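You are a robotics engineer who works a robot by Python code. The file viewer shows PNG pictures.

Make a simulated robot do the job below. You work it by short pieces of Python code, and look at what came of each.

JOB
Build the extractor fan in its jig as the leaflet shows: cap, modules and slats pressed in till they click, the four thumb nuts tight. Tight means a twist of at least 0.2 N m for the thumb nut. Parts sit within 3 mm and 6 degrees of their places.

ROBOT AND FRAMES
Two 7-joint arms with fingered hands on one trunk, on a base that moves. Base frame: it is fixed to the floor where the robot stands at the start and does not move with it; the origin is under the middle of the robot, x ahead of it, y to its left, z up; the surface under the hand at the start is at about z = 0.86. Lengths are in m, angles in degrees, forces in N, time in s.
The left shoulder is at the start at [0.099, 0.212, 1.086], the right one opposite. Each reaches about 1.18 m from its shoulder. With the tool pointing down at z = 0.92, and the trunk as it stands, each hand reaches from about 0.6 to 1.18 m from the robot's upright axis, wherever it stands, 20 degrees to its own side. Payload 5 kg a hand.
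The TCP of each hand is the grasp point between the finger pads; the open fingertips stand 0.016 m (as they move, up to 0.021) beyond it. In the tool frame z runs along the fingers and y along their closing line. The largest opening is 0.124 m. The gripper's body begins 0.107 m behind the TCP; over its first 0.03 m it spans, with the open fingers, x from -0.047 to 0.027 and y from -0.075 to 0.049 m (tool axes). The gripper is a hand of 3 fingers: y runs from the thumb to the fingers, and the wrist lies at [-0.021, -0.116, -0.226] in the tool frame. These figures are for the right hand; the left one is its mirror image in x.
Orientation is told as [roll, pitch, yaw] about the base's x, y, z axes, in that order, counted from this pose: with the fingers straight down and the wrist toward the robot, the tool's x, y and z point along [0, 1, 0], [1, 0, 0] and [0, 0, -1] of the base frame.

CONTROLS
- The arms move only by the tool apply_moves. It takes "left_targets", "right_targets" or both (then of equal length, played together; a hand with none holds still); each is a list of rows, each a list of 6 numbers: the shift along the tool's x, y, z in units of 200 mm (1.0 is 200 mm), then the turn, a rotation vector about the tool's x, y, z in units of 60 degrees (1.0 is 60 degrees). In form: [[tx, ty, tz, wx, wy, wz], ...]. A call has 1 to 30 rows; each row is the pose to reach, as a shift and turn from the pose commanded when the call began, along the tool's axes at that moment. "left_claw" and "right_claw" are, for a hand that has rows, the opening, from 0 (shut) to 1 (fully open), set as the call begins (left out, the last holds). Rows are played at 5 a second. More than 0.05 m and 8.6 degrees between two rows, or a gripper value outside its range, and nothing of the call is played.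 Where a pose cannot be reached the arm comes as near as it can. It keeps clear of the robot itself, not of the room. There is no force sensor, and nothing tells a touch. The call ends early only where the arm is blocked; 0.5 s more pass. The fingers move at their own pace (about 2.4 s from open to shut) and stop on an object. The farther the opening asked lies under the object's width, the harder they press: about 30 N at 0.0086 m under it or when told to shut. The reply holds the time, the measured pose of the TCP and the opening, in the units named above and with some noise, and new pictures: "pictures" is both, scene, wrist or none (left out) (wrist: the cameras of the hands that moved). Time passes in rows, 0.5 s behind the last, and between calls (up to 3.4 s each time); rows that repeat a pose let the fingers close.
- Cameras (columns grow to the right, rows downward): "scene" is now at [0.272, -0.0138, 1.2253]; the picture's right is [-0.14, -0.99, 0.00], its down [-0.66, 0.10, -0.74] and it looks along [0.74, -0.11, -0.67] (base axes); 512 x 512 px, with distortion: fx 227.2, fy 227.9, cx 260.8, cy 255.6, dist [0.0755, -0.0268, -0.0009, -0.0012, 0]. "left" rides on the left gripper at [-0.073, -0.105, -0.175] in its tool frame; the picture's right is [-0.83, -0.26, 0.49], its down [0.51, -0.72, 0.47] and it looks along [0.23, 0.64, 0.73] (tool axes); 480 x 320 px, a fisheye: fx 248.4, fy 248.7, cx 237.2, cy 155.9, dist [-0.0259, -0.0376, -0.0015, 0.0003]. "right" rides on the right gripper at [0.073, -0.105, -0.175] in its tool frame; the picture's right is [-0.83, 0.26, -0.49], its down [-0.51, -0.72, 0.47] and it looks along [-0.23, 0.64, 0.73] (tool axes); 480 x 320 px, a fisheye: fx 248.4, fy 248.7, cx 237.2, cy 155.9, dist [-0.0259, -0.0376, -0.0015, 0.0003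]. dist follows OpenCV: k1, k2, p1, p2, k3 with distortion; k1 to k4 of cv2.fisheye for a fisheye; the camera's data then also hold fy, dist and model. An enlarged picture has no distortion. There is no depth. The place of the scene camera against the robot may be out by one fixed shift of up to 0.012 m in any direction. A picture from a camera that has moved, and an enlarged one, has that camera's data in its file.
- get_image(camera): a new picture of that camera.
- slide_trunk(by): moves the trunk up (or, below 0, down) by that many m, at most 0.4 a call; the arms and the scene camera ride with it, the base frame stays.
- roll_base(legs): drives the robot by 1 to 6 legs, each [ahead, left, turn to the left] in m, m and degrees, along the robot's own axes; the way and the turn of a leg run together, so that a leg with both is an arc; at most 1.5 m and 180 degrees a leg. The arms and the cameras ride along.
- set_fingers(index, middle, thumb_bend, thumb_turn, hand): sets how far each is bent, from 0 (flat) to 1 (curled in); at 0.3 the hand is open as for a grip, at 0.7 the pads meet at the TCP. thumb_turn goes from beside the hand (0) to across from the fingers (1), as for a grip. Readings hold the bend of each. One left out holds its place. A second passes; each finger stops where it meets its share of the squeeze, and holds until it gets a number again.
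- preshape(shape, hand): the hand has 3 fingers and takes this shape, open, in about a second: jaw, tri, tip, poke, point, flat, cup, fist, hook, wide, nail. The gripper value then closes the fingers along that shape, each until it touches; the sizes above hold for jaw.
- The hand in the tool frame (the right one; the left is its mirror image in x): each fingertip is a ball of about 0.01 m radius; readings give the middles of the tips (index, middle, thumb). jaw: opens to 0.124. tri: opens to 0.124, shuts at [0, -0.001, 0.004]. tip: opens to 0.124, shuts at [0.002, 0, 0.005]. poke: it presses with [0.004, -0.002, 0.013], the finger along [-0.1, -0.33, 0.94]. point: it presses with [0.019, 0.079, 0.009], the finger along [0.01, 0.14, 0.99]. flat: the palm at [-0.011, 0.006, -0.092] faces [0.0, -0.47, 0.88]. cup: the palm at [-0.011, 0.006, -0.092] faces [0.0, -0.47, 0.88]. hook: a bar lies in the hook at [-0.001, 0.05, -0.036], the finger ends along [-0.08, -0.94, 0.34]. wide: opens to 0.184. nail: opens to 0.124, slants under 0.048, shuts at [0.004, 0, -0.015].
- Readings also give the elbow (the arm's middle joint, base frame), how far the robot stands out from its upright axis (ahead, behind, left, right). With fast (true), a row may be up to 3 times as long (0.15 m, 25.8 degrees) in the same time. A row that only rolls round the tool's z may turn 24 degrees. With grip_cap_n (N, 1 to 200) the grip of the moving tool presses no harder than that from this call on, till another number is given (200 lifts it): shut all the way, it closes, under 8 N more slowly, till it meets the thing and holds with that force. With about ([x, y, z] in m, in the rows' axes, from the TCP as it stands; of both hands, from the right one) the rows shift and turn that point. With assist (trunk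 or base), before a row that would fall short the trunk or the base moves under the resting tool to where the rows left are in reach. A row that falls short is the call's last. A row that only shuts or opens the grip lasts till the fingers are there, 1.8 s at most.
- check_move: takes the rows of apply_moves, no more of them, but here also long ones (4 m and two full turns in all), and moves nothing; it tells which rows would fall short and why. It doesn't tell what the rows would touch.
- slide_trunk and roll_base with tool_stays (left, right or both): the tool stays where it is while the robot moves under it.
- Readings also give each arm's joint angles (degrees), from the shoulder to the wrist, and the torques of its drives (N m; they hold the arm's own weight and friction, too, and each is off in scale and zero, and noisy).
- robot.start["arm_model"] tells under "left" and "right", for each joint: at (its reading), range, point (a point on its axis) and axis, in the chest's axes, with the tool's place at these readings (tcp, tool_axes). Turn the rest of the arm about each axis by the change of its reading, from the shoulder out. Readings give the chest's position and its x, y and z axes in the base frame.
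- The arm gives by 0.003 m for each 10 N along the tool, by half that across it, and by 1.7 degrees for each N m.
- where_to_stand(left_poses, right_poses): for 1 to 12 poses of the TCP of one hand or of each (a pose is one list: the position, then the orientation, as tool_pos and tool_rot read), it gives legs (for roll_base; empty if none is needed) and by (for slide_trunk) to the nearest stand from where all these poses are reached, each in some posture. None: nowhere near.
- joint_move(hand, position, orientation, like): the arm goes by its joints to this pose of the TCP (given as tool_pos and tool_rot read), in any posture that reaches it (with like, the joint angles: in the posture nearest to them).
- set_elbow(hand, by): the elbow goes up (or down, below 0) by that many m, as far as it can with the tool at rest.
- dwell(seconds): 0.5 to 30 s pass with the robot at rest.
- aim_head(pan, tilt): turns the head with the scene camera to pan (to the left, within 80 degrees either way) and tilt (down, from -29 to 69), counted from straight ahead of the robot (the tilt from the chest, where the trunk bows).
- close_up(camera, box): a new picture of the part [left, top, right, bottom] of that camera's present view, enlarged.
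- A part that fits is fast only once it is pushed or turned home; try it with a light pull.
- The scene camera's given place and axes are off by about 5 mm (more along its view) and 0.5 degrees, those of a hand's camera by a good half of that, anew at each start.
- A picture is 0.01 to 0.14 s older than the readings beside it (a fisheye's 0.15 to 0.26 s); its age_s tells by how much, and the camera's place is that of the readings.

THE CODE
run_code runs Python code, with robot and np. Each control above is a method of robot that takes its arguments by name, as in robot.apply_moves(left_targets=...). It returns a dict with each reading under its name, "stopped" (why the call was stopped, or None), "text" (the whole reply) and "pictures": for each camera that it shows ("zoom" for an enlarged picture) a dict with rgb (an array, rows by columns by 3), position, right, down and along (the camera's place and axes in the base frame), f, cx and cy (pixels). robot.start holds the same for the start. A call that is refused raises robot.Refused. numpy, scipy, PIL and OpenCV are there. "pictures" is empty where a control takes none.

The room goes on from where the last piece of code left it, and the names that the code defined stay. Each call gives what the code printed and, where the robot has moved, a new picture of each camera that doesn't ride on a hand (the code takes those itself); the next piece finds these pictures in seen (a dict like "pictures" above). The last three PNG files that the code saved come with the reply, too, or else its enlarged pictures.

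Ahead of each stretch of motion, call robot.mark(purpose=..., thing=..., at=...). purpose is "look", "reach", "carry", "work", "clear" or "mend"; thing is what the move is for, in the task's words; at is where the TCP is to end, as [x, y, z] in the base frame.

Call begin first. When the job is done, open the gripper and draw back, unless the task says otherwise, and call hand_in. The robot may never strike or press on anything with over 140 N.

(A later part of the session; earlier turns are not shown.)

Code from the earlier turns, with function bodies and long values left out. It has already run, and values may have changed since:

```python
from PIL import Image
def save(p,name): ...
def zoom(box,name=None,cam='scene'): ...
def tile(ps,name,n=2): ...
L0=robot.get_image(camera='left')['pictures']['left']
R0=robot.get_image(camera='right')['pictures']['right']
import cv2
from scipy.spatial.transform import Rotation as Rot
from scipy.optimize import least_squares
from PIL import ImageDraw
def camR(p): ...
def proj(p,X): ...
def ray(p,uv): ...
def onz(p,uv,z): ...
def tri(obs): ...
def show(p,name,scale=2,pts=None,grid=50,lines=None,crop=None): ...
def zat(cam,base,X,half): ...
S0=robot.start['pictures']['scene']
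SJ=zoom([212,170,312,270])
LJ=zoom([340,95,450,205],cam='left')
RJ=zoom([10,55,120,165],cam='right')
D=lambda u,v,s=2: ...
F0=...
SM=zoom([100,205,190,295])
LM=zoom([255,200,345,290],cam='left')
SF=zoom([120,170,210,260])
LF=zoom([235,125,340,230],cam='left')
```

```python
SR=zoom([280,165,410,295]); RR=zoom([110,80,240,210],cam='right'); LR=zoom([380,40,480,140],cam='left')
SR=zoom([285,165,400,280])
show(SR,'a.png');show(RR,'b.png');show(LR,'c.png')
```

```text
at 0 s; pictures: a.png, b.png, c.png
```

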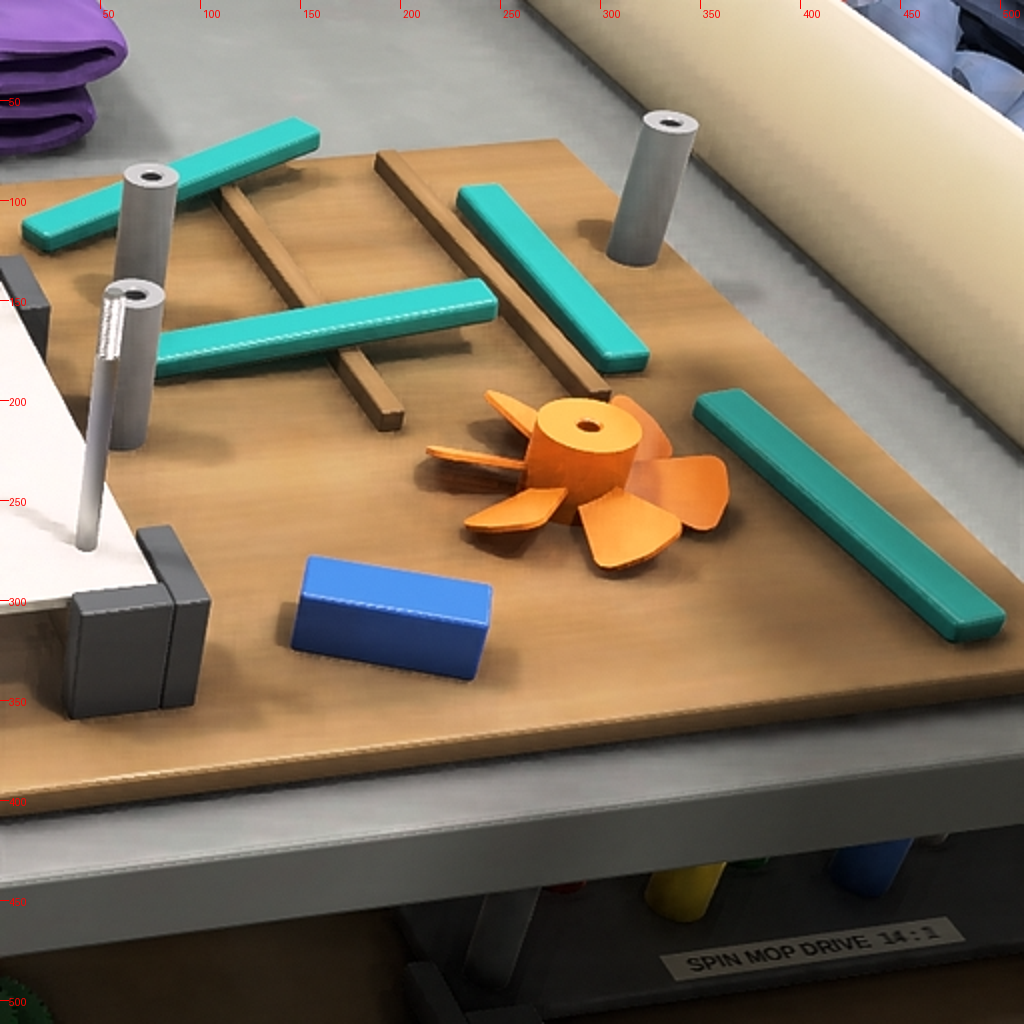

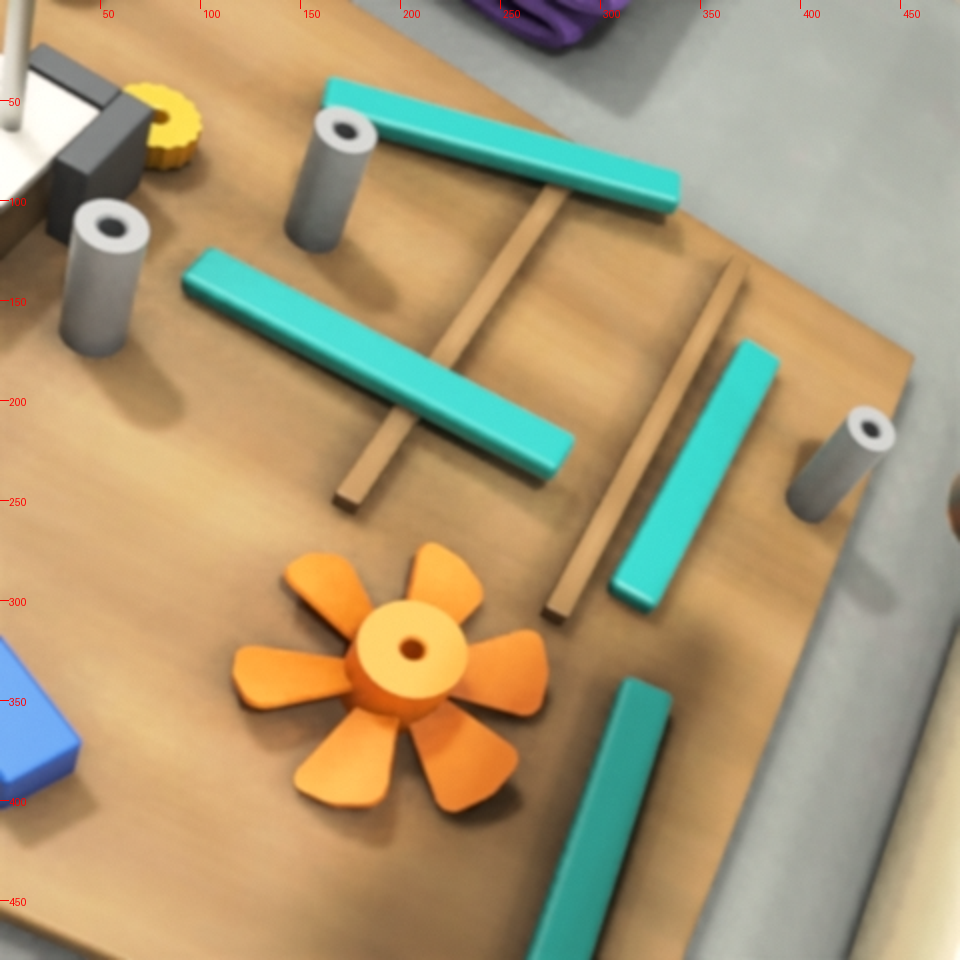

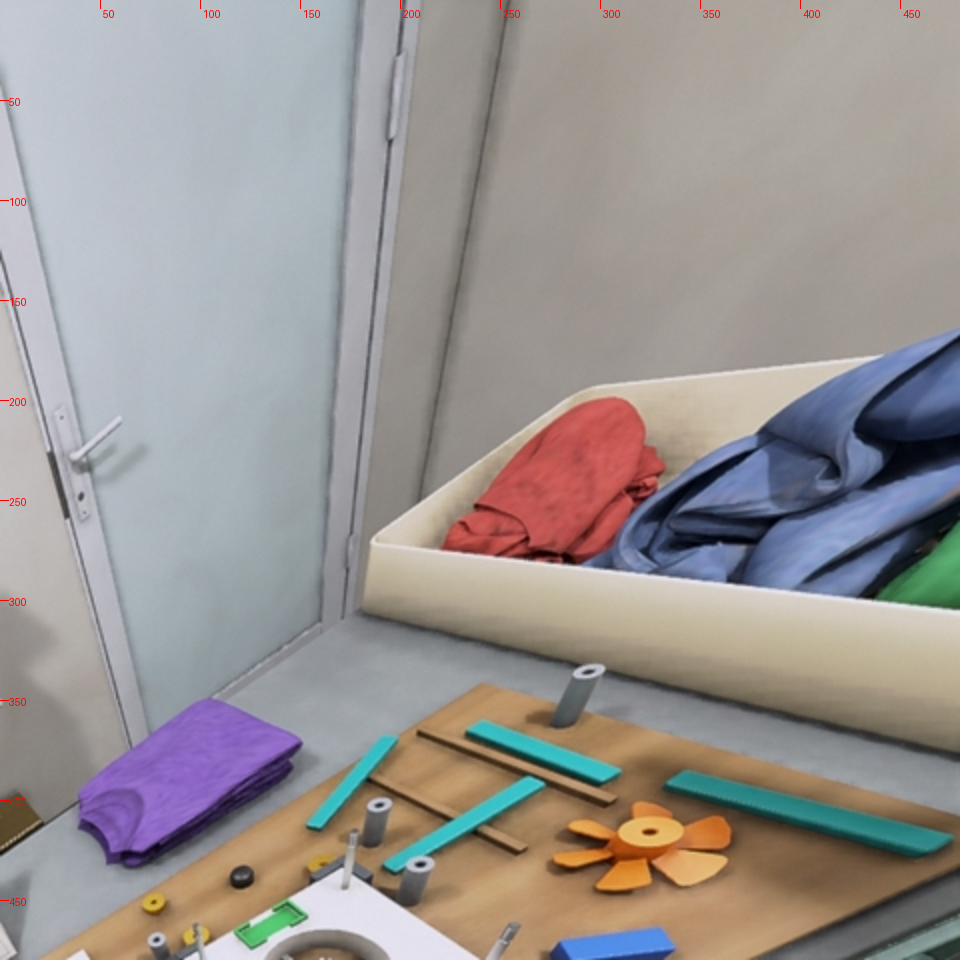

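```python
OBS={}
def add(name,*lst):
    OBS.setdefault(name,[]).extend([(p,D(*uv)) for p,uv in lst])
for p in (SJ,SM,SF,SR): p['cam']='scene'
for p in (LJ,LM,LF,LR): p['cam']='left'
for p in (RJ,RR): p['cam']='right'
for k,v in F0.items(): add(k,*zip((SJ,LJ,RJ),v))
add('fFL',(SF,(168,631)),(LF,(247,785)),(RJ,(33,131)))
add('fFR',(SF,(816,557)),(LF,(750,502)),(RJ,(389,323)))
add('fBL',(SF,(287,372)),(LF,(105,415)),(RJ,(345,98)))
add('fBR',(SF,(843,314)),(LF,(523,154)),(RJ,(612,256)))
add('oFL',(SF,(79,689)),(LF,(228,882)))
add('oFR',(SF,(874,597)),(LF,(850,541)),(RJ,(378,357)))
add('oFRb',(SF,(881,624)),(LF,(857,552)),(RJ,(384,370)))
add('oBL',(SF,(249,343)),(LF,(48,389)),(RJ,(357,77)))
add('oBR',(SF,(897,277)),(LF,(535,81)),(RJ,(664,262)))
add('iFL',(SF,(250,604)),(LF,(293,727)));add('iFR',(SF,(746,548)),(LF,(676,511)))
add('iBL',(SF,(347,381)),(LF,(160,410)));add('iBR',(SF,(777,335)),(LF,(484,205)))
add('mA',(SM,(622,433)),(LM,(507,374)));add('mB',(SM,(777,468)),(LM,(677,381)));add('mC',(SM,(874,364)),(LM,(668,214)))
add('mBb',(SM,(811,576)),(LM,(700,406)));add('mS',(SM,(694,240)),(LM,(544,250)))
add('nutFL',(SM,(207,590)),(LM,(249,600)))
add('boardBR',(SR,(558,140)),(RR,(914,357)),(LR,(484,684)))
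add('boardBL',(SF,(211,315)),(RJ,(385,62)))
add('imp',(SR,(589,426)),(RR,(412,649)),(LR,(650,831)))
add('spR1',(SR,(134,295)),(RR,(112,227)))
add('spR2',(SR,(151,176)),(RR,(345,131)),(LJ,(492,77)))
add('spR3',(SR,(671,122)),(RR,(870,429)),(LR,(589,671)))
add('spL',(SJ,(95,227)),(LF,(861,39)),(RJ,(675,316)))
add('nutB1',(SJ,(205,213)),(RJ,(826,355)),(LR,(153,902)))
add('nutB2',(RJ,(759,411)),(LR,(196,935)))
add('nutB3',(RR,(160,117)),(LJ,(360,217)))
add('cap',(SJ,(506,232)),(LJ,(168,238)))
def corr(p,c):
    q=dict(p); R=camR(p); q['position']=np.array(p['position'])+R.T@c[:3]
    R2=Rot.from_rotvec(c[3:]).as_matrix()@R
    # orthonormalise
    U,_,V=np.linalg.svd(R2);R2=U@V
    q['right'],q['down'],q['along']=R2; return q
cams=['scene','left','right']; sig={'scene':[.007]*3+[.009]*3,'left':[.002]*3+[.005]*3,'right':[.002]*3+[.005]*3}
names=list(OBS); X0=np.array([tri(OBS[n])[0] for n in names])
def res(x):
    C={c:x[6*i:6*i+6] for i,c in enumerate(cams)}; r=[C[c]/sig[c] for c in cams]
    cache={}
    for j,n in enumerate(names):
        X=x[18+3*j:21+3*j]
        for p,uv in OBS[n]:
            if id(p) not in cache: cache[id(p)]=corr(p,C[p['cam']])
            o,d=ray(cache[id(p)],uv); r.append(np.cross(X-o,d)/.0004)
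    return np.concatenate(r)
s=least_squares(res,np.r_[np.zeros(18),X0.ravel()],loss='soft_l1',x_scale=.001)
CC={c:s.x[6*i:6*i+6] for i,c in enumerate(cams)}; print(CC)
P={}
for n in names:
    X,e=tri([(corr(p,CC[p['cam']]),uv) for p,uv in OBS[n]]); P[n]=X; print(n,X,(e*1000).round(1))
```

```text
{'scene': array([ 0.0059, -0.0016, -0.0023,  0.004 , -0.0001, -0.0084]), 'left': array([ 0.0004, -0.0001,  0.0003,  0.0027,  0.0007,  0.0008]), 'right': array([-0.0005, -0.0004, -0.0003, -0.0016, -0.004 , -0.0005])}
FLt [ 0.6978 -0.0224  0.9884] [0.3 0.3 0.2]
FLb [ 0.6976 -0.0219  0.9153] [0.2 0.3 0.4]
FRt [ 0.7013 -0.1625  0.9878] [0.4 0.3 0.3]
FRb [ 0.7012 -0.1622  0.9147] [0.2 0.1 0.3]
BLt [ 0.8237 -0.0197  0.9882] [0.1 0.1 0.1]
BLb [ 0.8241 -0.0192  0.9155] [0.3 0.3 0.3]
BRt [ 0.828  -0.1598  0.9877] [0.3 0.5 0.3]
BRb [ 0.8275 -0.1595  0.9149] [0.1 0.2 0.3]
cFL [ 0.6767 -0.0091  0.9164] [0.5 0.5 0.7]
cFR [ 0.6809 -0.176   0.9151] [0.4 0.  0.4]
cBL [ 0.8432 -0.0047  0.917 ] [1.4 0.8 0.9]
cBR [ 0.8499 -0.1725  0.9144] [0.6 0.9 1.4]
spR1 [ 0.8031 -0.2025  0.9299] [0.1 0.2 0.1 0.3 0.1]
fFL [0.7908 0.2208 0.8981] [0.3 0.1 0.2]
fFR [0.7942 0.0811 0.9004] [0.2 0.1 0.2]
fBL [0.9167 0.2235 0.8919] [0.  0.1 0.1]
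fBR [0.9199 0.0837 0.8945] [0.2 0.1 0.1]
oFL [0.7707 0.234  0.8981] [0.1 0.1]
oFR [0.7743 0.0668 0.9009] [0.3 0.  0.3]
oFRb [0.7741 0.0666 0.8938] [0.3 0.2 0.4]
oBL [0.9368 0.2377 0.8905] [0.1 0.1 0.1]
oBR [0.9408 0.0707 0.8933] [0.1 0.1 0. ]
iFL [0.7989 0.2048 0.8978] [0.4 0.4]
iFR [0.8012 0.0969 0.8998] [0.2 0.2]
iBL [0.908  0.2071 0.8926] [0.2 0.2]
iBR [0.9119 0.0999 0.8941] [0.1 0.1]
mA [0.6923 0.1504 0.9112] [0.2 0.2]
mB [0.6773 0.1195 0.9108] [0.1 0.1]
mC [0.708  0.1047 0.9106] [0.2 0.2]
mBb [0.6774 0.1201 0.8833] [0.1 0.1]
mS [0.7005 0.1277 0.948 ] [0. 0.]
nutFL [0.676  0.2272 0.8962] [0.1 0.1]
boardBR [ 0.9841 -0.4294  0.8807] [0.3 0.4 0.5]
boardBL [0.9683 0.2565 0.8832] [0.4 0.4]
imp [ 0.7485 -0.3266  0.9062] [0.3 0.3 0.6]
spR2 [ 0.8787 -0.2293  0.9301] [0.2 0.3 0.1]
spR3 [ 0.8901 -0.4146  0.9303] [0.1 0.5 0.6]
spL [0.8716 0.0029 0.9307] [0.2 0.2 0.1]
nutB1 [ 0.9467 -0.028   0.8954] [0.4 0.3 0.4]
nutB2 [ 0.8749 -0.0385  0.8958] [0.6 0.6]
nutB3 [ 0.8756 -0.1769  0.8939] [0.2 0.2]
cap [ 0.9156 -0.1173  0.8973] [0.1 0.1]
at 0 s; pictures: none, as the robot has not moved
```

```python
idx={n:j for j,n in enumerate(names)}
def res2(x):
    r=list(res(x)); X=x[18:].reshape(-1,3)
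    for grp in (['FLt','FRt','BLt','BRt'],['FLb','FRb','BLb','BRb'],['boardBR','boardBL'],['spR1','spR2','spR3','spL'],['nutFL','nutB1','nutB2','nutB3'],['mA','mB','mC']):
        z=np.array([X[idx[n],2] for n in grp]); r+=list((z-z.mean())/.0003)
    return np.array(r)
s=least_squares(res2,s.x,loss='soft_l1',x_scale=.001)
CC={c:s.x[6*i:6*i+6] for i,c in enumerate(cams)}; print(CC)
for n in names:
    X,e=tri([(corr(p,CC[p['cam']]),uv) for p,uv in OBS[n]]); P[n]=X; print(n,X,(e*1000).round(1))
def cp(p,cam=None):
    q=corr(p,CC[cam or p['cam']]); return q
def ortho(p,z,x0,x1,y0,y1,res=0.0005):
    xs=np.arange(x1,x0,-res); ys=np.arange(y1,y0,-res)
    Y,X=np.meshgrid(ys,xs); Q=np.stack([X.ravel(),Y.ravel(),np.full(X.size,z)],1)
    uv=proj(p,Q).astype(np.float32).reshape(X.shape+(2,))
    im=cv2.remap(p['rgb'],uv[...,0],uv[...,1],cv2.INTER_CUBIC)
    return im
def ortho_show(p,z,x0,x1,y0,y1,name,res=0.0005,step=0.02):
    im=Image.fromarray(ortho(p,z,x0,x1,y0,y1,res)); d=ImageDraw.Draw(im)
    for x in np.arange(np.ceil(x0/step)*step,x1,step):
        v=(x1-x)/res; d.line([0,v,6,v],fill=(255,0,0)); d.text((7,v-5),'%.3f'%x,fill=(255,0,0))
    for y in np.arange(np.ceil(y0/step)*step,y1,step):
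        u=(y1-y)/res; d.line([u,0,u,6],fill=(255,0,0)); d.text((u-12,7),'%.3f'%y,fill=(255,0,0))
    if name: im.save(name)
    return im
LA=zoom([230,60,440,270],cam='left');LA['cam']='left'
RA=zoom([60,70,240,250],cam='right');RA['cam']='right'
ortho_show(cp(LA),0.89,0.62,1.0,-0.22,0.28,'a.png',step=.05)
ortho_show(cp(RA),0.89,0.62,1.0,-0.5,0.0,'b.png',step=.05)
```

```text
{'scene': array([ 0.0063, -0.0014, -0.0022,  0.0038, -0.0016, -0.0063]), 'left': array([ 0.0005, -0.    ,  0.0006,  0.002 , -0.0006,  0.0021]), 'right': array([-0.0004, -0.0005, -0.0006, -0.0012, -0.0067,  0.0008])}
FLt [ 0.6981 -0.0233  0.9878] [0.3 0.3 0.2]
FLb [ 0.698  -0.023   0.9146] [0.2 0.3 0.5]
FRt [ 0.7015 -0.1635  0.9877] [0.4 0.3 0.3]
FRb [ 0.7015 -0.1634  0.9144] [0.3 0.1 0.3]
BLt [ 0.8242 -0.0206  0.9876] [0.1 0.2 0.1]
BLb [ 0.8247 -0.0203  0.9147] [0.4 0.3 0.3]
BRt [ 0.8284 -0.1608  0.9875] [0.3 0.4 0.2]
BRb [ 0.828  -0.1607  0.9146] [0.1 0.2 0.3]
cFL [ 0.6771 -0.0101  0.9157] [0.5 0.5 0.8]
cFR [ 0.6812 -0.1771  0.9149] [0.3 0.1 0.4]
cBL [ 0.8439 -0.0057  0.9163] [1.4 0.8 0.9]
cBR [ 0.8504 -0.1737  0.9142] [0.6 0.9 1.4]
spR1 [ 0.8035 -0.2037  0.9298] [0.1 0.3 0.1 0.2 0.1]
fFL [0.7916 0.2202 0.8964] [0.2 0.1 0.2]
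fFR [0.7948 0.0802 0.8993] [0.2 0.1 0.2]
fBL [0.9178 0.2229 0.8902] [0.1 0.1 0.1]
fBR [0.9208 0.0828 0.8934] [0.2 0.1 0.1]
oFL [0.7713 0.2334 0.8966] [0.1 0.1]
oFR [0.7749 0.0659 0.8998] [0.3 0.  0.3]
oFRb [0.7747 0.0657 0.8928] [0.3 0.2 0.4]
oBL [0.938  0.2371 0.8888] [0.1 0.1 0.1]
oBR [0.9418 0.0698 0.8922] [0.2 0.2 0. ]
iFL [0.7996 0.2041 0.8964] [0.4 0.4]
iFR [0.8019 0.096  0.8987] [0.2 0.2]
iBL [0.909  0.2065 0.891 ] [0.2 0.2]
iBR [0.9128 0.099  0.8929] [0.1 0.1]
mA [0.6927 0.1496 0.91  ] [0.2 0.2]
mB [0.6777 0.1187 0.9097] [0.2 0.2]
mC [0.7084 0.1039 0.9095] [0.2 0.2]
mBb [0.6778 0.1192 0.8821] [0.1 0.1]
mS [0.7009 0.1269 0.9469] [0. 0.]
nutFL [0.6765 0.2265 0.8947] [0. 0.]
boardBR [ 0.9848 -0.431   0.881 ] [0.3 0.5 0.6]
boardBL [0.9695 0.256  0.8814] [0.4 0.4]
imp [ 0.7488 -0.3279  0.9064] [0.3 0.4 0.6]
spR2 [ 0.8792 -0.2305  0.93  ] [0.1 0.3 0.2]
spR3 [ 0.8906 -0.416   0.9307] [0.1 0.5 0.6]
spL [0.8723 0.0019 0.9299] [0.2 0.1 0.1]
nutB1 [ 0.9476 -0.029   0.8946] [0.4 0.3 0.3]
nutB2 [ 0.8756 -0.0396  0.8952] [0.6 0.6]
nutB3 [ 0.8762 -0.1782  0.8936] [0.2 0.2]
cap [ 0.9163 -0.1185  0.8968] [0.1 0.1]
at 0 s; pictures: a.png, b.png
```

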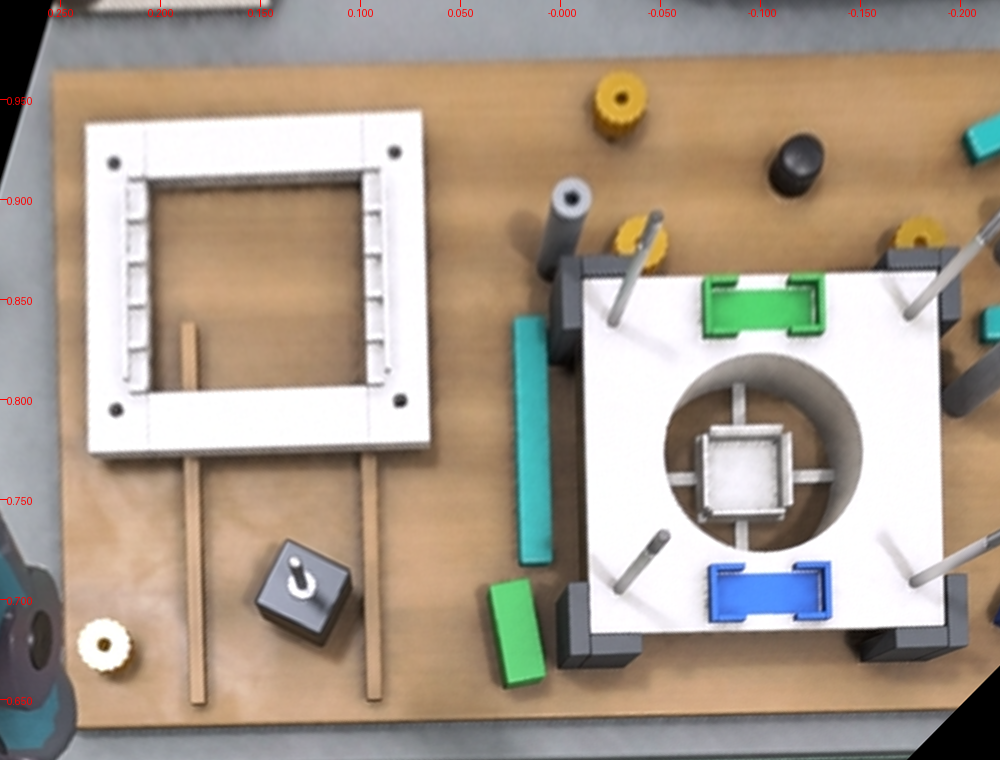

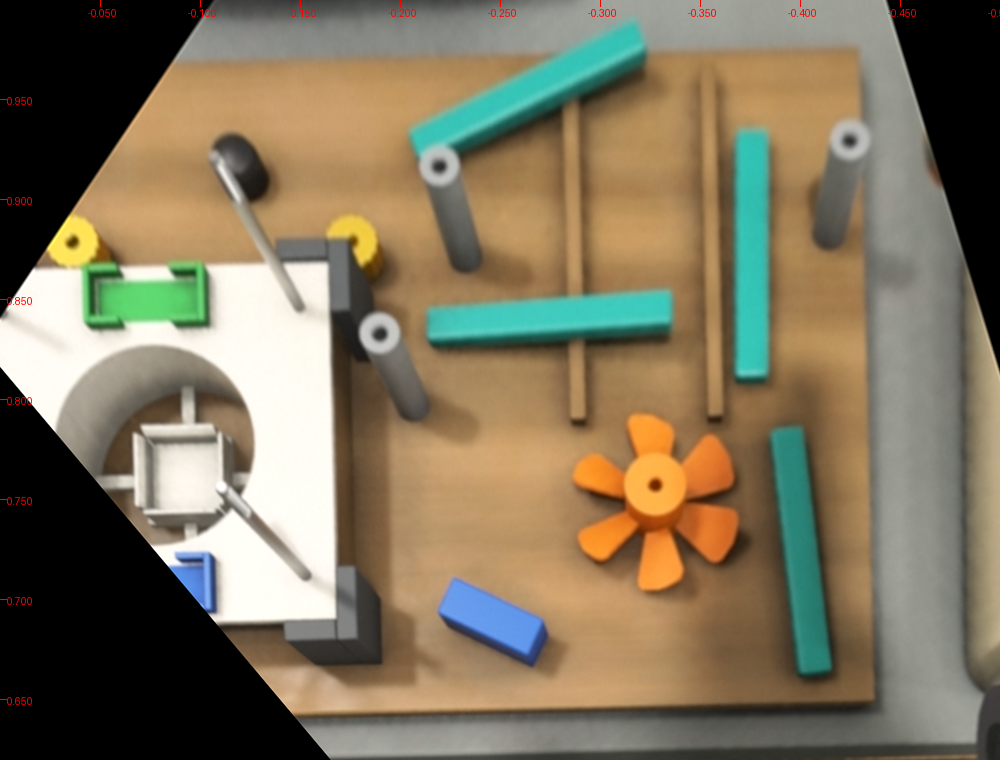

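```python
def zx(cam,X,half=None):
    base={'scene':S0,'left':L0,'right':R0}[cam] if False else robot.get_image(camera=cam)['pictures'][cam]
    half=half or {'scene':42,'left':40,'right':40}[cam]
    p=zat(cam,base,X,half); p['cam']=cam; return p
Jc=np.mean([P[k] for k in ('FLb','FRb','BLb','BRb')],0); print(Jc)
S1=zx('scene',Jc,30);L1=zx('left',Jc,30);R1=zx('right',Jc,30)
show(S1,'a.png');show(L1,'b.png');show(R1,'c.png')
```

```text
[ 0.7631 -0.0918  0.9146]
at 0 s; pictures: a.png, b.png, c.png
```

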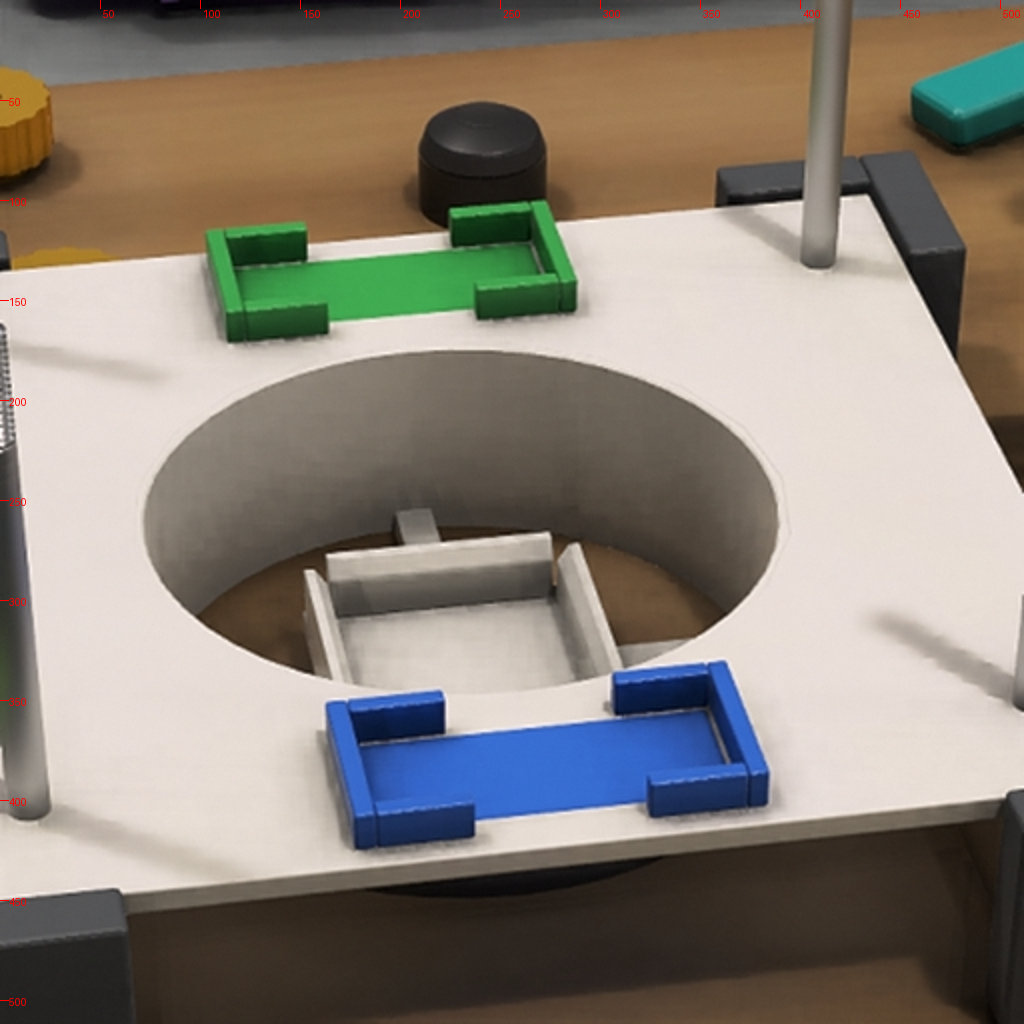

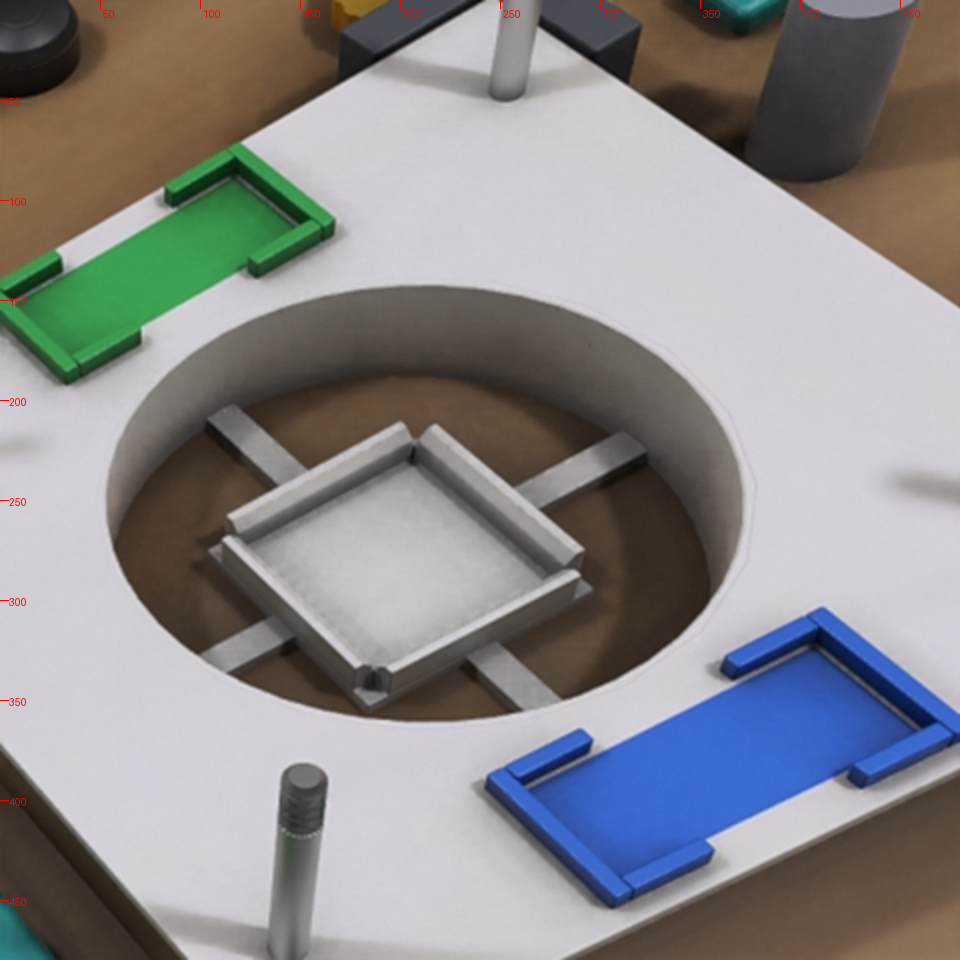

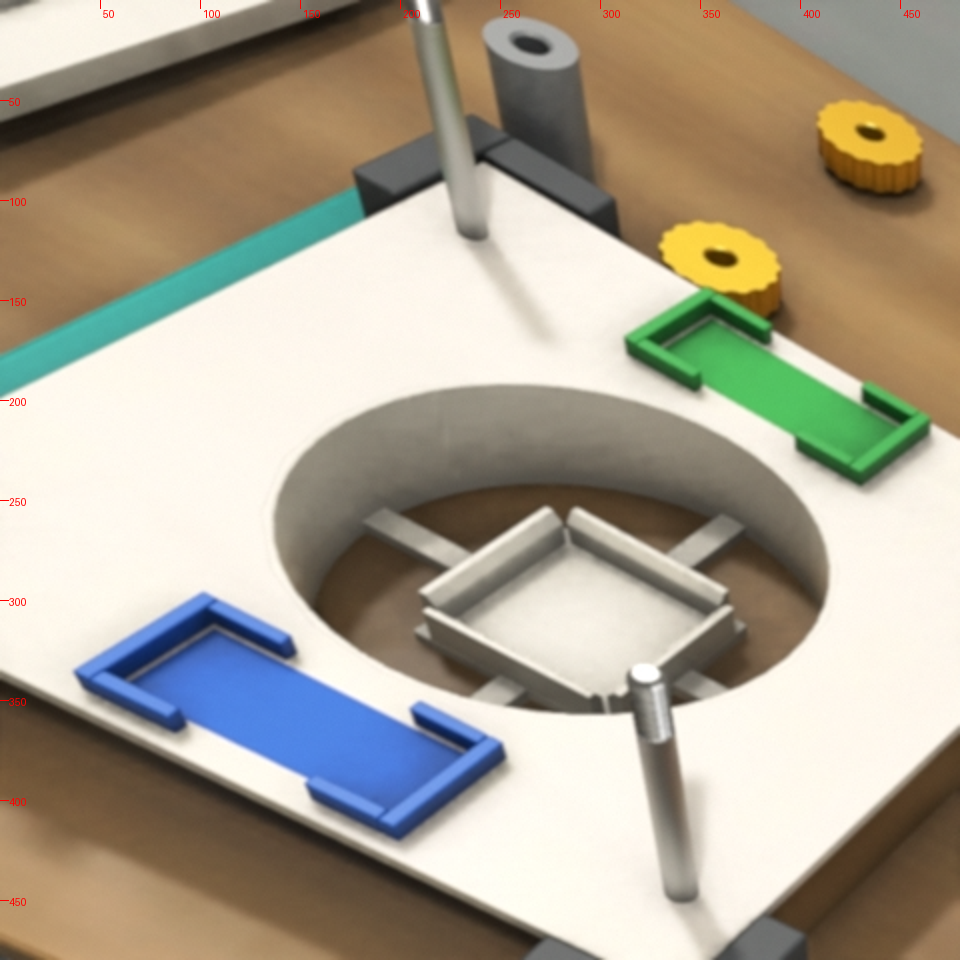

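```python
def T(*lst,s=2):
    X,e=tri([(cp(p),D(*uv,s)) for p,uv in lst]); return X,(e*1000).round(1)
jy=np.degrees(np.arctan2(*( (P['BLb']+P['BRb']+P['BLt']+P['BRt']-P['FLb']-P['FRb']-P['FLt']-P['FRt'])[[1,0]])))
v=(P['BLb']-P['BRb']+P['BLt']-P['BRt']+P['FLb']-P['FRb']+P['FLt']-P['FRt']); jy2=np.degrees(np.arctan2(-v[0],v[1])); print(jy,jy2)
JY=1.4
def Rz(a): return Rot.from_euler('z',a,degrees=True).as_matrix()
def toJ(X): return Rz(-JY)@(X-np.array([Jc[0],Jc[1],0]))
def fromJ(x,y,z): return Rz(JY)@np.array([x,y,z])+np.array([Jc[0],Jc[1],0])
for n,l in {'seatBLt':[(S1,(327,554)),(L1,(228,515)),(R1,(575,508))],'seatBRt':[(S1,(550,533)),(L1,(403,423)),(R1,(727,592))],
'floorBR':[(S1,(556,597)),(L1,(414,461))],'floorBL':[(S1,(335,615)),(R1,(568,553))],
'bBL':[(S1,(327,704)),(L1,(490,775)),(R1,(205,593))],'bBR':[(S1,(724,661)),(L1,(822,607)),(R1,(503,742))],'bFR':[(S1,(768,772)),(R1,(396,824))],'bFL':[(S1,(355,818)),(L1,(613,895)),(R1,(76,670))],
'gBL':[(S1,(206,231)),(R1,(708,288))],'gBR':[(S1,(546,201)),(L1,(239,143)),(R1,(929,420))],'gFR':[(S1,(577,282)),(L1,(335,220)),(R1,(860,470))],'gFL':[(S1,(226,312)),(L1,(66,370)),(R1,(626,340))]}.items():
    X,e=T(*l); P[n]=X; print(n,X,toJ(X),e)
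for k in ('FLb','FRb','BLb','BRb','cFL','cFR','cBL','cBR'): print(k,toJ(P[k]))
a=[zx('scene',[.68,.025,.89],20),zx('left',[.68,.025,.89],20),zx('scene',[.68,-.25,.89],20),zx('right',[.68,-.25,.89],20)]
SG,LG,SB,RB=a
def multi(ps,name,scale=1,n=2,**kw):
    ims=[show(p,None,scale=scale,**kw) for p in ps]; w=max(i.size[0] for i in ims);h=max(i.size[1] for i in ims)
    W=Image.new('RGB',(w*n,h*((len(ims)+n-1)//n)))
    for i,im in enumerate(ims): W.paste(im,((i%n)*w,(i//n)*h))
    W.save(name)
multi(a,'a.png')
```

```text
1.2266930316870297 1.47451917595658
seatBLt [ 0.784  -0.0738  0.8949] [0.0213 0.0175 0.8949] [0.1 0.2 0.2]
seatBRt [ 0.7845 -0.1093  0.8947] [ 0.021  -0.0179  0.8947] [0.1 0.1 0.2]
floorBR [ 0.7808 -0.1095  0.8852] [ 0.0173 -0.0181  0.8852] [0.2 0.2]
floorBL [ 0.7784 -0.075   0.886 ] [0.0157 0.0165 0.886 ] [1.2 1.2]
bBL [ 0.7084 -0.0654  0.9198] [-0.054   0.0278  0.9198] [0.1 0.1 0. ]
bBR [ 0.7098 -0.121   0.9199] [-0.0539 -0.0279  0.9199] [0. 0. 0.]
bFR [ 0.6839 -0.1217  0.9196] [-0.0798 -0.0279  0.9196] [0.2 0.2]
bFL [ 0.6826 -0.0657  0.9195] [-0.0798  0.0281  0.9195] [0.2 0.2 0.2]
gBL [ 0.8431 -0.0622  0.9198] [0.0807 0.0277 0.9198] [0.2 0.2]
gBR [ 0.8436 -0.1181  0.9201] [ 0.0799 -0.0282  0.9201] [0.2 0.3 0.4]
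gFR [ 0.8176 -0.1186  0.92  ] [ 0.0539 -0.0281  0.92  ] [0.3 0.1 0.3]
gFL [ 0.8166 -0.0629  0.9197] [0.0542 0.0276 0.9197] [0.4 0.3 0.5]
FLb [-0.0633  0.0704  0.9146]
FRb [-0.0633 -0.07    0.9144]
BLb [0.0634 0.07   0.9147]
BRb [ 0.0632 -0.0704  0.9146]
cFL [-0.0839  0.0838  0.9157]
cFR [-0.0839 -0.0833  0.9149]
cBL [0.0829 0.0841 0.9163]
cBR [ 0.0853 -0.084   0.9142]
at 0 s; pictures: a.png
```

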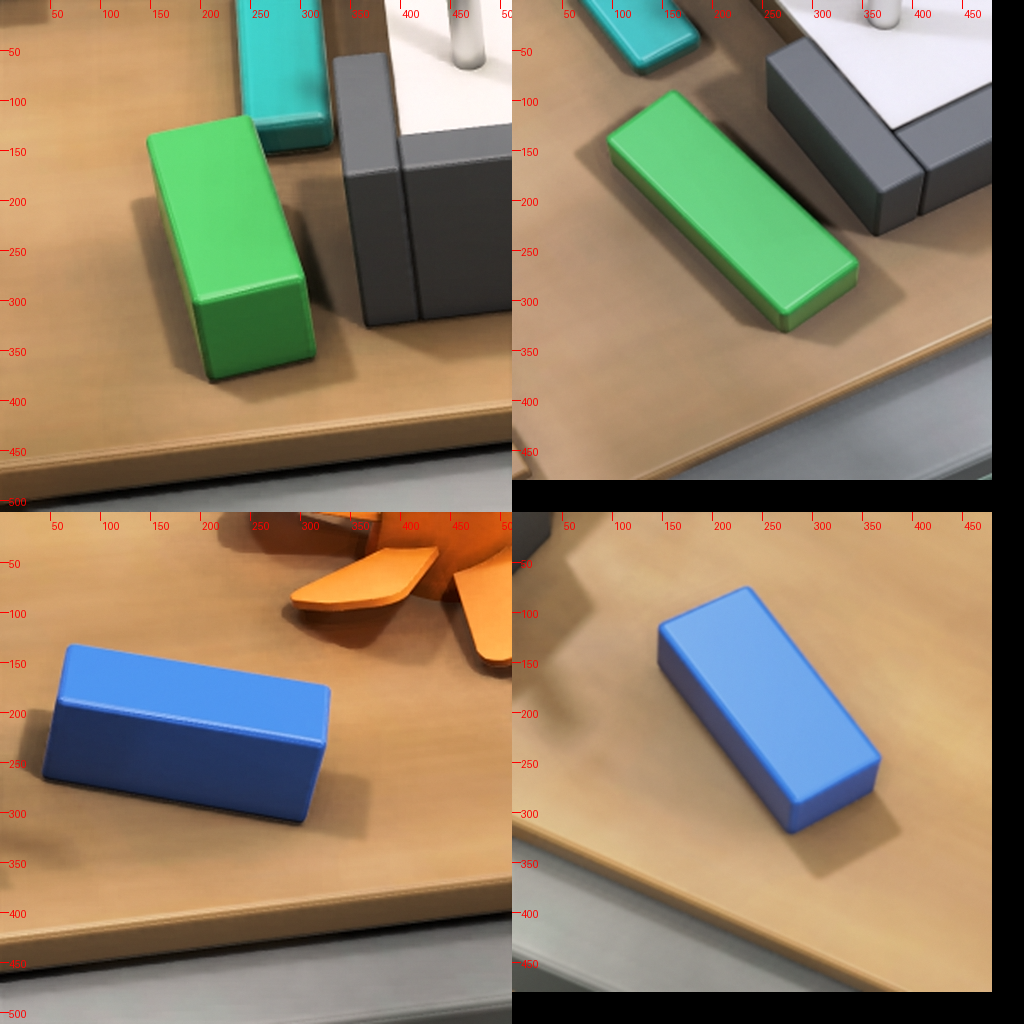

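```python
for n,l in {'gr_BL':[(SG,(147,136)),(LG,(608-512,137))],'gr_BR':[(SG,(252,115)),(LG,(675-512,91))],'gr_FR':[(SG,(305,275)),(LG,(858-512,262))],'gr_FL':[(SG,(194,302)),(LG,(785-512,313))],'gr_FLb':[(SG,(210,381)),(LG,(786-512,333))],
'bl_BL':[(SB,(68,645-512)),(RB,(749-512,586-512))],'bl_FL':[(SB,(59,699-512)),(RB,(659-512,625-512))],'bl_FR':[(SB,(325,745-512)),(RB,(793-512,802-512))],'bl_BR':[(SB,(331,686-512)),(RB,(881-512,756-512))],'bl_FRb':[(SB,(304,824-512)),(RB,(790-512,834-512))]}.items():
    X,e=T(*l,s=1); P[n]=X; print(n,X,e)
for k in('gr','bl'):
    c=[P[k+'_'+q] for q in('BL','BR','FR','FL')]; print(k,np.mean(c,0),[np.linalg.norm(c[i]-c[(i+1)%4]).round(4) for i in range(4)],[np.degrees(np.arctan2(*(c[i]-c[(i+1)%4])[[1,0]])).round(1) for i in range(4)])
r=robot.check_move(left_targets=[[0,0,0,0,0,0]]); print(r)
print(robot.where_to_stand(left_poses=[[.70,.127,.90,0,0,-26],[.763,-.092,.90,0,0,1.4],[.83,-.09,.93,0,0,1.4]]))
```

```text
gr_BL [0.7041 0.0358 0.8999] [0.3 0.3]
gr_BR [0.7071 0.0174 0.8999] [0.3 0.3]
gr_FR [0.66   0.0088 0.9002] [0.2 0.2]
gr_FL [0.6567 0.0273 0.8997] [0.3 0.3]
gr_FLb [0.6565 0.0272 0.8815] [0.2 0.2]
bl_BL [ 0.7074 -0.2295  0.8993] [0.1 0.1]
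bl_FL [ 0.6901 -0.2216  0.8999] [0.1 0.1]
bl_FR [ 0.669  -0.2648  0.9001] [0.2 0.2]
bl_BR [ 0.6861 -0.2731  0.9002] [0.2 0.2]
bl_FRb [ 0.6693 -0.2652  0.8813] [0.2 0.2]
gr [0.682  0.0223 0.8999] [np.float64(0.0187), np.float64(0.0479), np.float64(0.0187), np.float64(0.0482)] [np.float64(99.4), np.float64(10.3), np.float64(-79.6), np.float64(-169.8)]
bl [ 0.6881 -0.2473  0.8999] [np.float64(0.0486), np.float64(0.0191), np.float64(0.0481), np.float64(0.019)] [np.float64(64.0), np.float64(-25.9), np.float64(-116.1), np.float64(155.3)]
{'stopped': None, 'text': 'every row is in reach\nleft fingertips at the last pose, as now bent (base frame): [[0.746, 0.149, 1.181], [0.746, 0.174, 1.18], [0.603, 0.158, 1.183]]', 'every row is in reach': '', 'left fingertips at the last pose, as now bent (base frame)': [[0.746, 0.149, 1.181], [0.746, 0.174, 1.18], [0.603, 0.158, 1.183]], 'pictures': {}}
{'stopped': None, 'text': 'legs: []\nby: 0.0', 'legs': [], 'by': 0.0, 'pictures': {}}
at 0 s; pictures: scene
```

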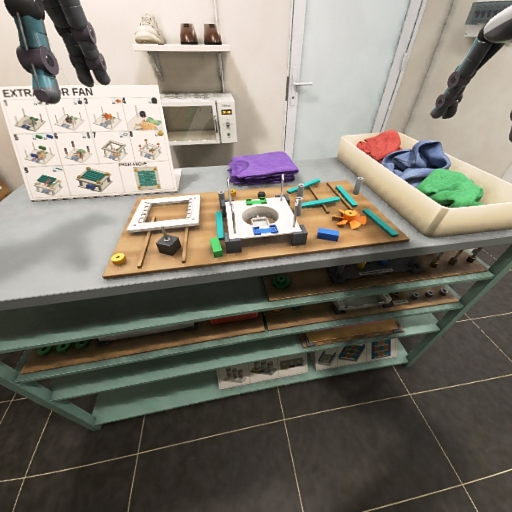

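```python
a=[zoom([0,0,130,130]),zoom([412,0,512,130]),zoom([170,90,270,190],cam='left'),zoom([190,220,290,320],cam='left')]
multi(a,'a.png',grid=0)
```

```text
at 0 s; pictures: a.png
```

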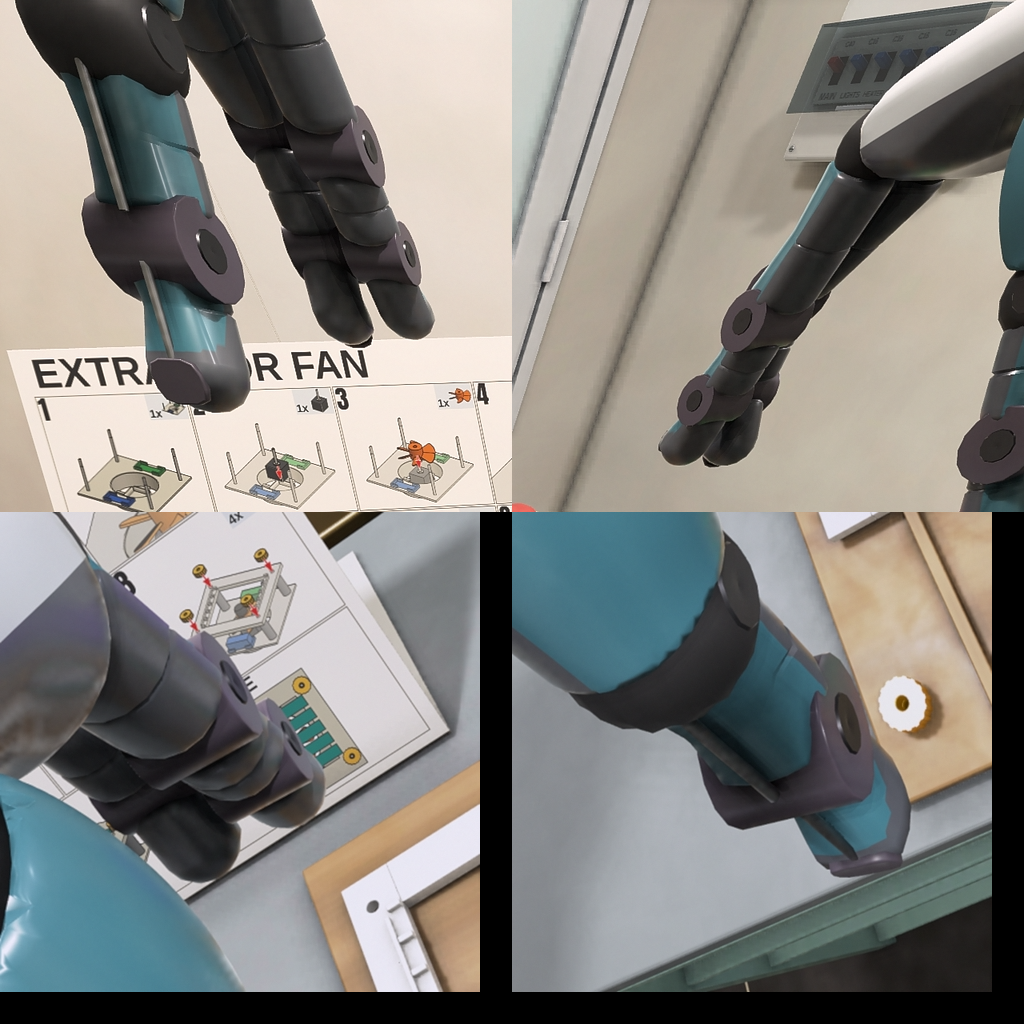

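```python
from scipy.spatial.transform import Slerp
R00=np.array([[0,1,0],[1,0,0],[0,0,-1.]]).T
def RM(rpy):
    if np.isscalar(rpy): rpy=[0,0,rpy]
    rpy=np.array(rpy,float)
    if rpy.shape==(3,3): return rpy
    return Rot.from_euler('xyz',rpy,degrees=True).as_matrix()@R00
def RPY(R): return Rot.from_matrix(R@R00.T).as_euler('xyz',degrees=True)
AM=robot.start['arm_model']
def fk(h,q,chest):
    m=AM[h]; R=np.eye(3); t=np.zeros(3); pts=[]
    for i in range(7):
        a=np.array(m['axis'][i]);a/=np.linalg.norm(a); p=np.array(m['point'][i]); pts.append(R@p+t)
        Ri=Rot.from_rotvec(a*np.radians(q[i]-m['at'][i])).as_matrix()
        t=R@(p-Ri@p)+t; R=R@Ri
    cpos,cax=chest; C=np.array(cax).T
    return C@(R@np.array(m['tcp'])+t)+cpos, C@R@np.array(m['tool_axes']).T, [C@p+cpos for p in pts]
chest0=(np.array(robot.start['chest position']),robot.start['chest axes'])
def ik(h,p,R,q0,chest=None,w=0.0003):
    chest=chest or chest0; rg=np.array(AM[h]['range']); q0=np.clip(q0,rg[:,0]+1.01,rg[:,1]-1.01)
    def f(q):
        a,b,_=fk(h,q,chest); return np.r_[(a-p)*10,Rot.from_matrix(b@R.T).as_rotvec(),w*np.radians(q-q0)]
    s=least_squares(f,q0,bounds=(rg[:,0]+1,rg[:,1]-1),max_nfev=60); return s.x,np.linalg.norm(s.fun[:6])
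ST=dict(robot.start)
CMD={'left':(np.array([0.6758,0.1586,1.1851]),RM(0)),'right':(np.array([0.6286,-0.4084,1.1308]),RM(0))}
def rows_for(h,poses):
    p0,R0_=CMD[h]
    return [list(R0_.T@(p-p0)/0.2)+list(np.degrees(Rot.from_matrix(R0_.T@R).as_rotvec())/60) for p,R in poses]
def chk(h,wps):
    r=robot.check_move(**{h+'_targets':rows_for(h,[(np.array(p,float),RM(o)) for p,o in wps])}); return r['text']
for h in('left','right'):
    for nm,X in (('FL',P['FLt']),('BR',P['BRt']),('FR',P['FRt']),('BL',P['BLt'])):
        out=[]
        q1,e=ik(h,X,RM(0),np.array(AM[h]['at']))
        for sg in(1,-1):
            q=q1; last=None
            for y in range(0,200,10):
                q,e=ik(h,X,RM(sg*y),q)
                if e>0.005: break
                last=sg*y
            out.append(last)
        print(h,nm,out,q1.round(0))
```

```text
left FL [110, -190] [ 118.   27.  -64.  117.   54. -108.   74.]
left BR [100, -150] [135.  12. -86.  87.  63. -86.  75.]
left FR [120, -190] [ 123.   12.  -71.  105.   53. -107.   81.]
left BL [130, -180] [118.  24. -63.  98.  50. -99.  61.]
right FL [60, -190] [ 123.   35.  -69.  119. -120.  101. -105.]
right BR [40, -190] [ 128.   46.  -77.  103. -116.   83. -123.]
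right FR [40, -190] [ 109.   48.  -52.  123. -122.  102. -120.]
right BL [40, -190] [ 122.   30.  -69.  100. -125.   94. -117.]
at 0 s; pictures: none, as the robot has not moved
```

```python
SI=zx('scene',[.749,-.328,.895],26);RI=zx('right',[.749,-.328,.895],27)
show(SI,'a.png');show(RI,'b.png')
SC=zx('scene',[.916,-.118,.89],12);LC=zx('left',[.916,-.118,.89],12);SN=zx('scene',[.6765,.2265,.89],14);LN=zx('left',[.6765,.2265,.89],14)
multi([SC,LC,SN,LN],'c.png')
```

```text
at 0 s; pictures: a.png, b.png, c.png
```

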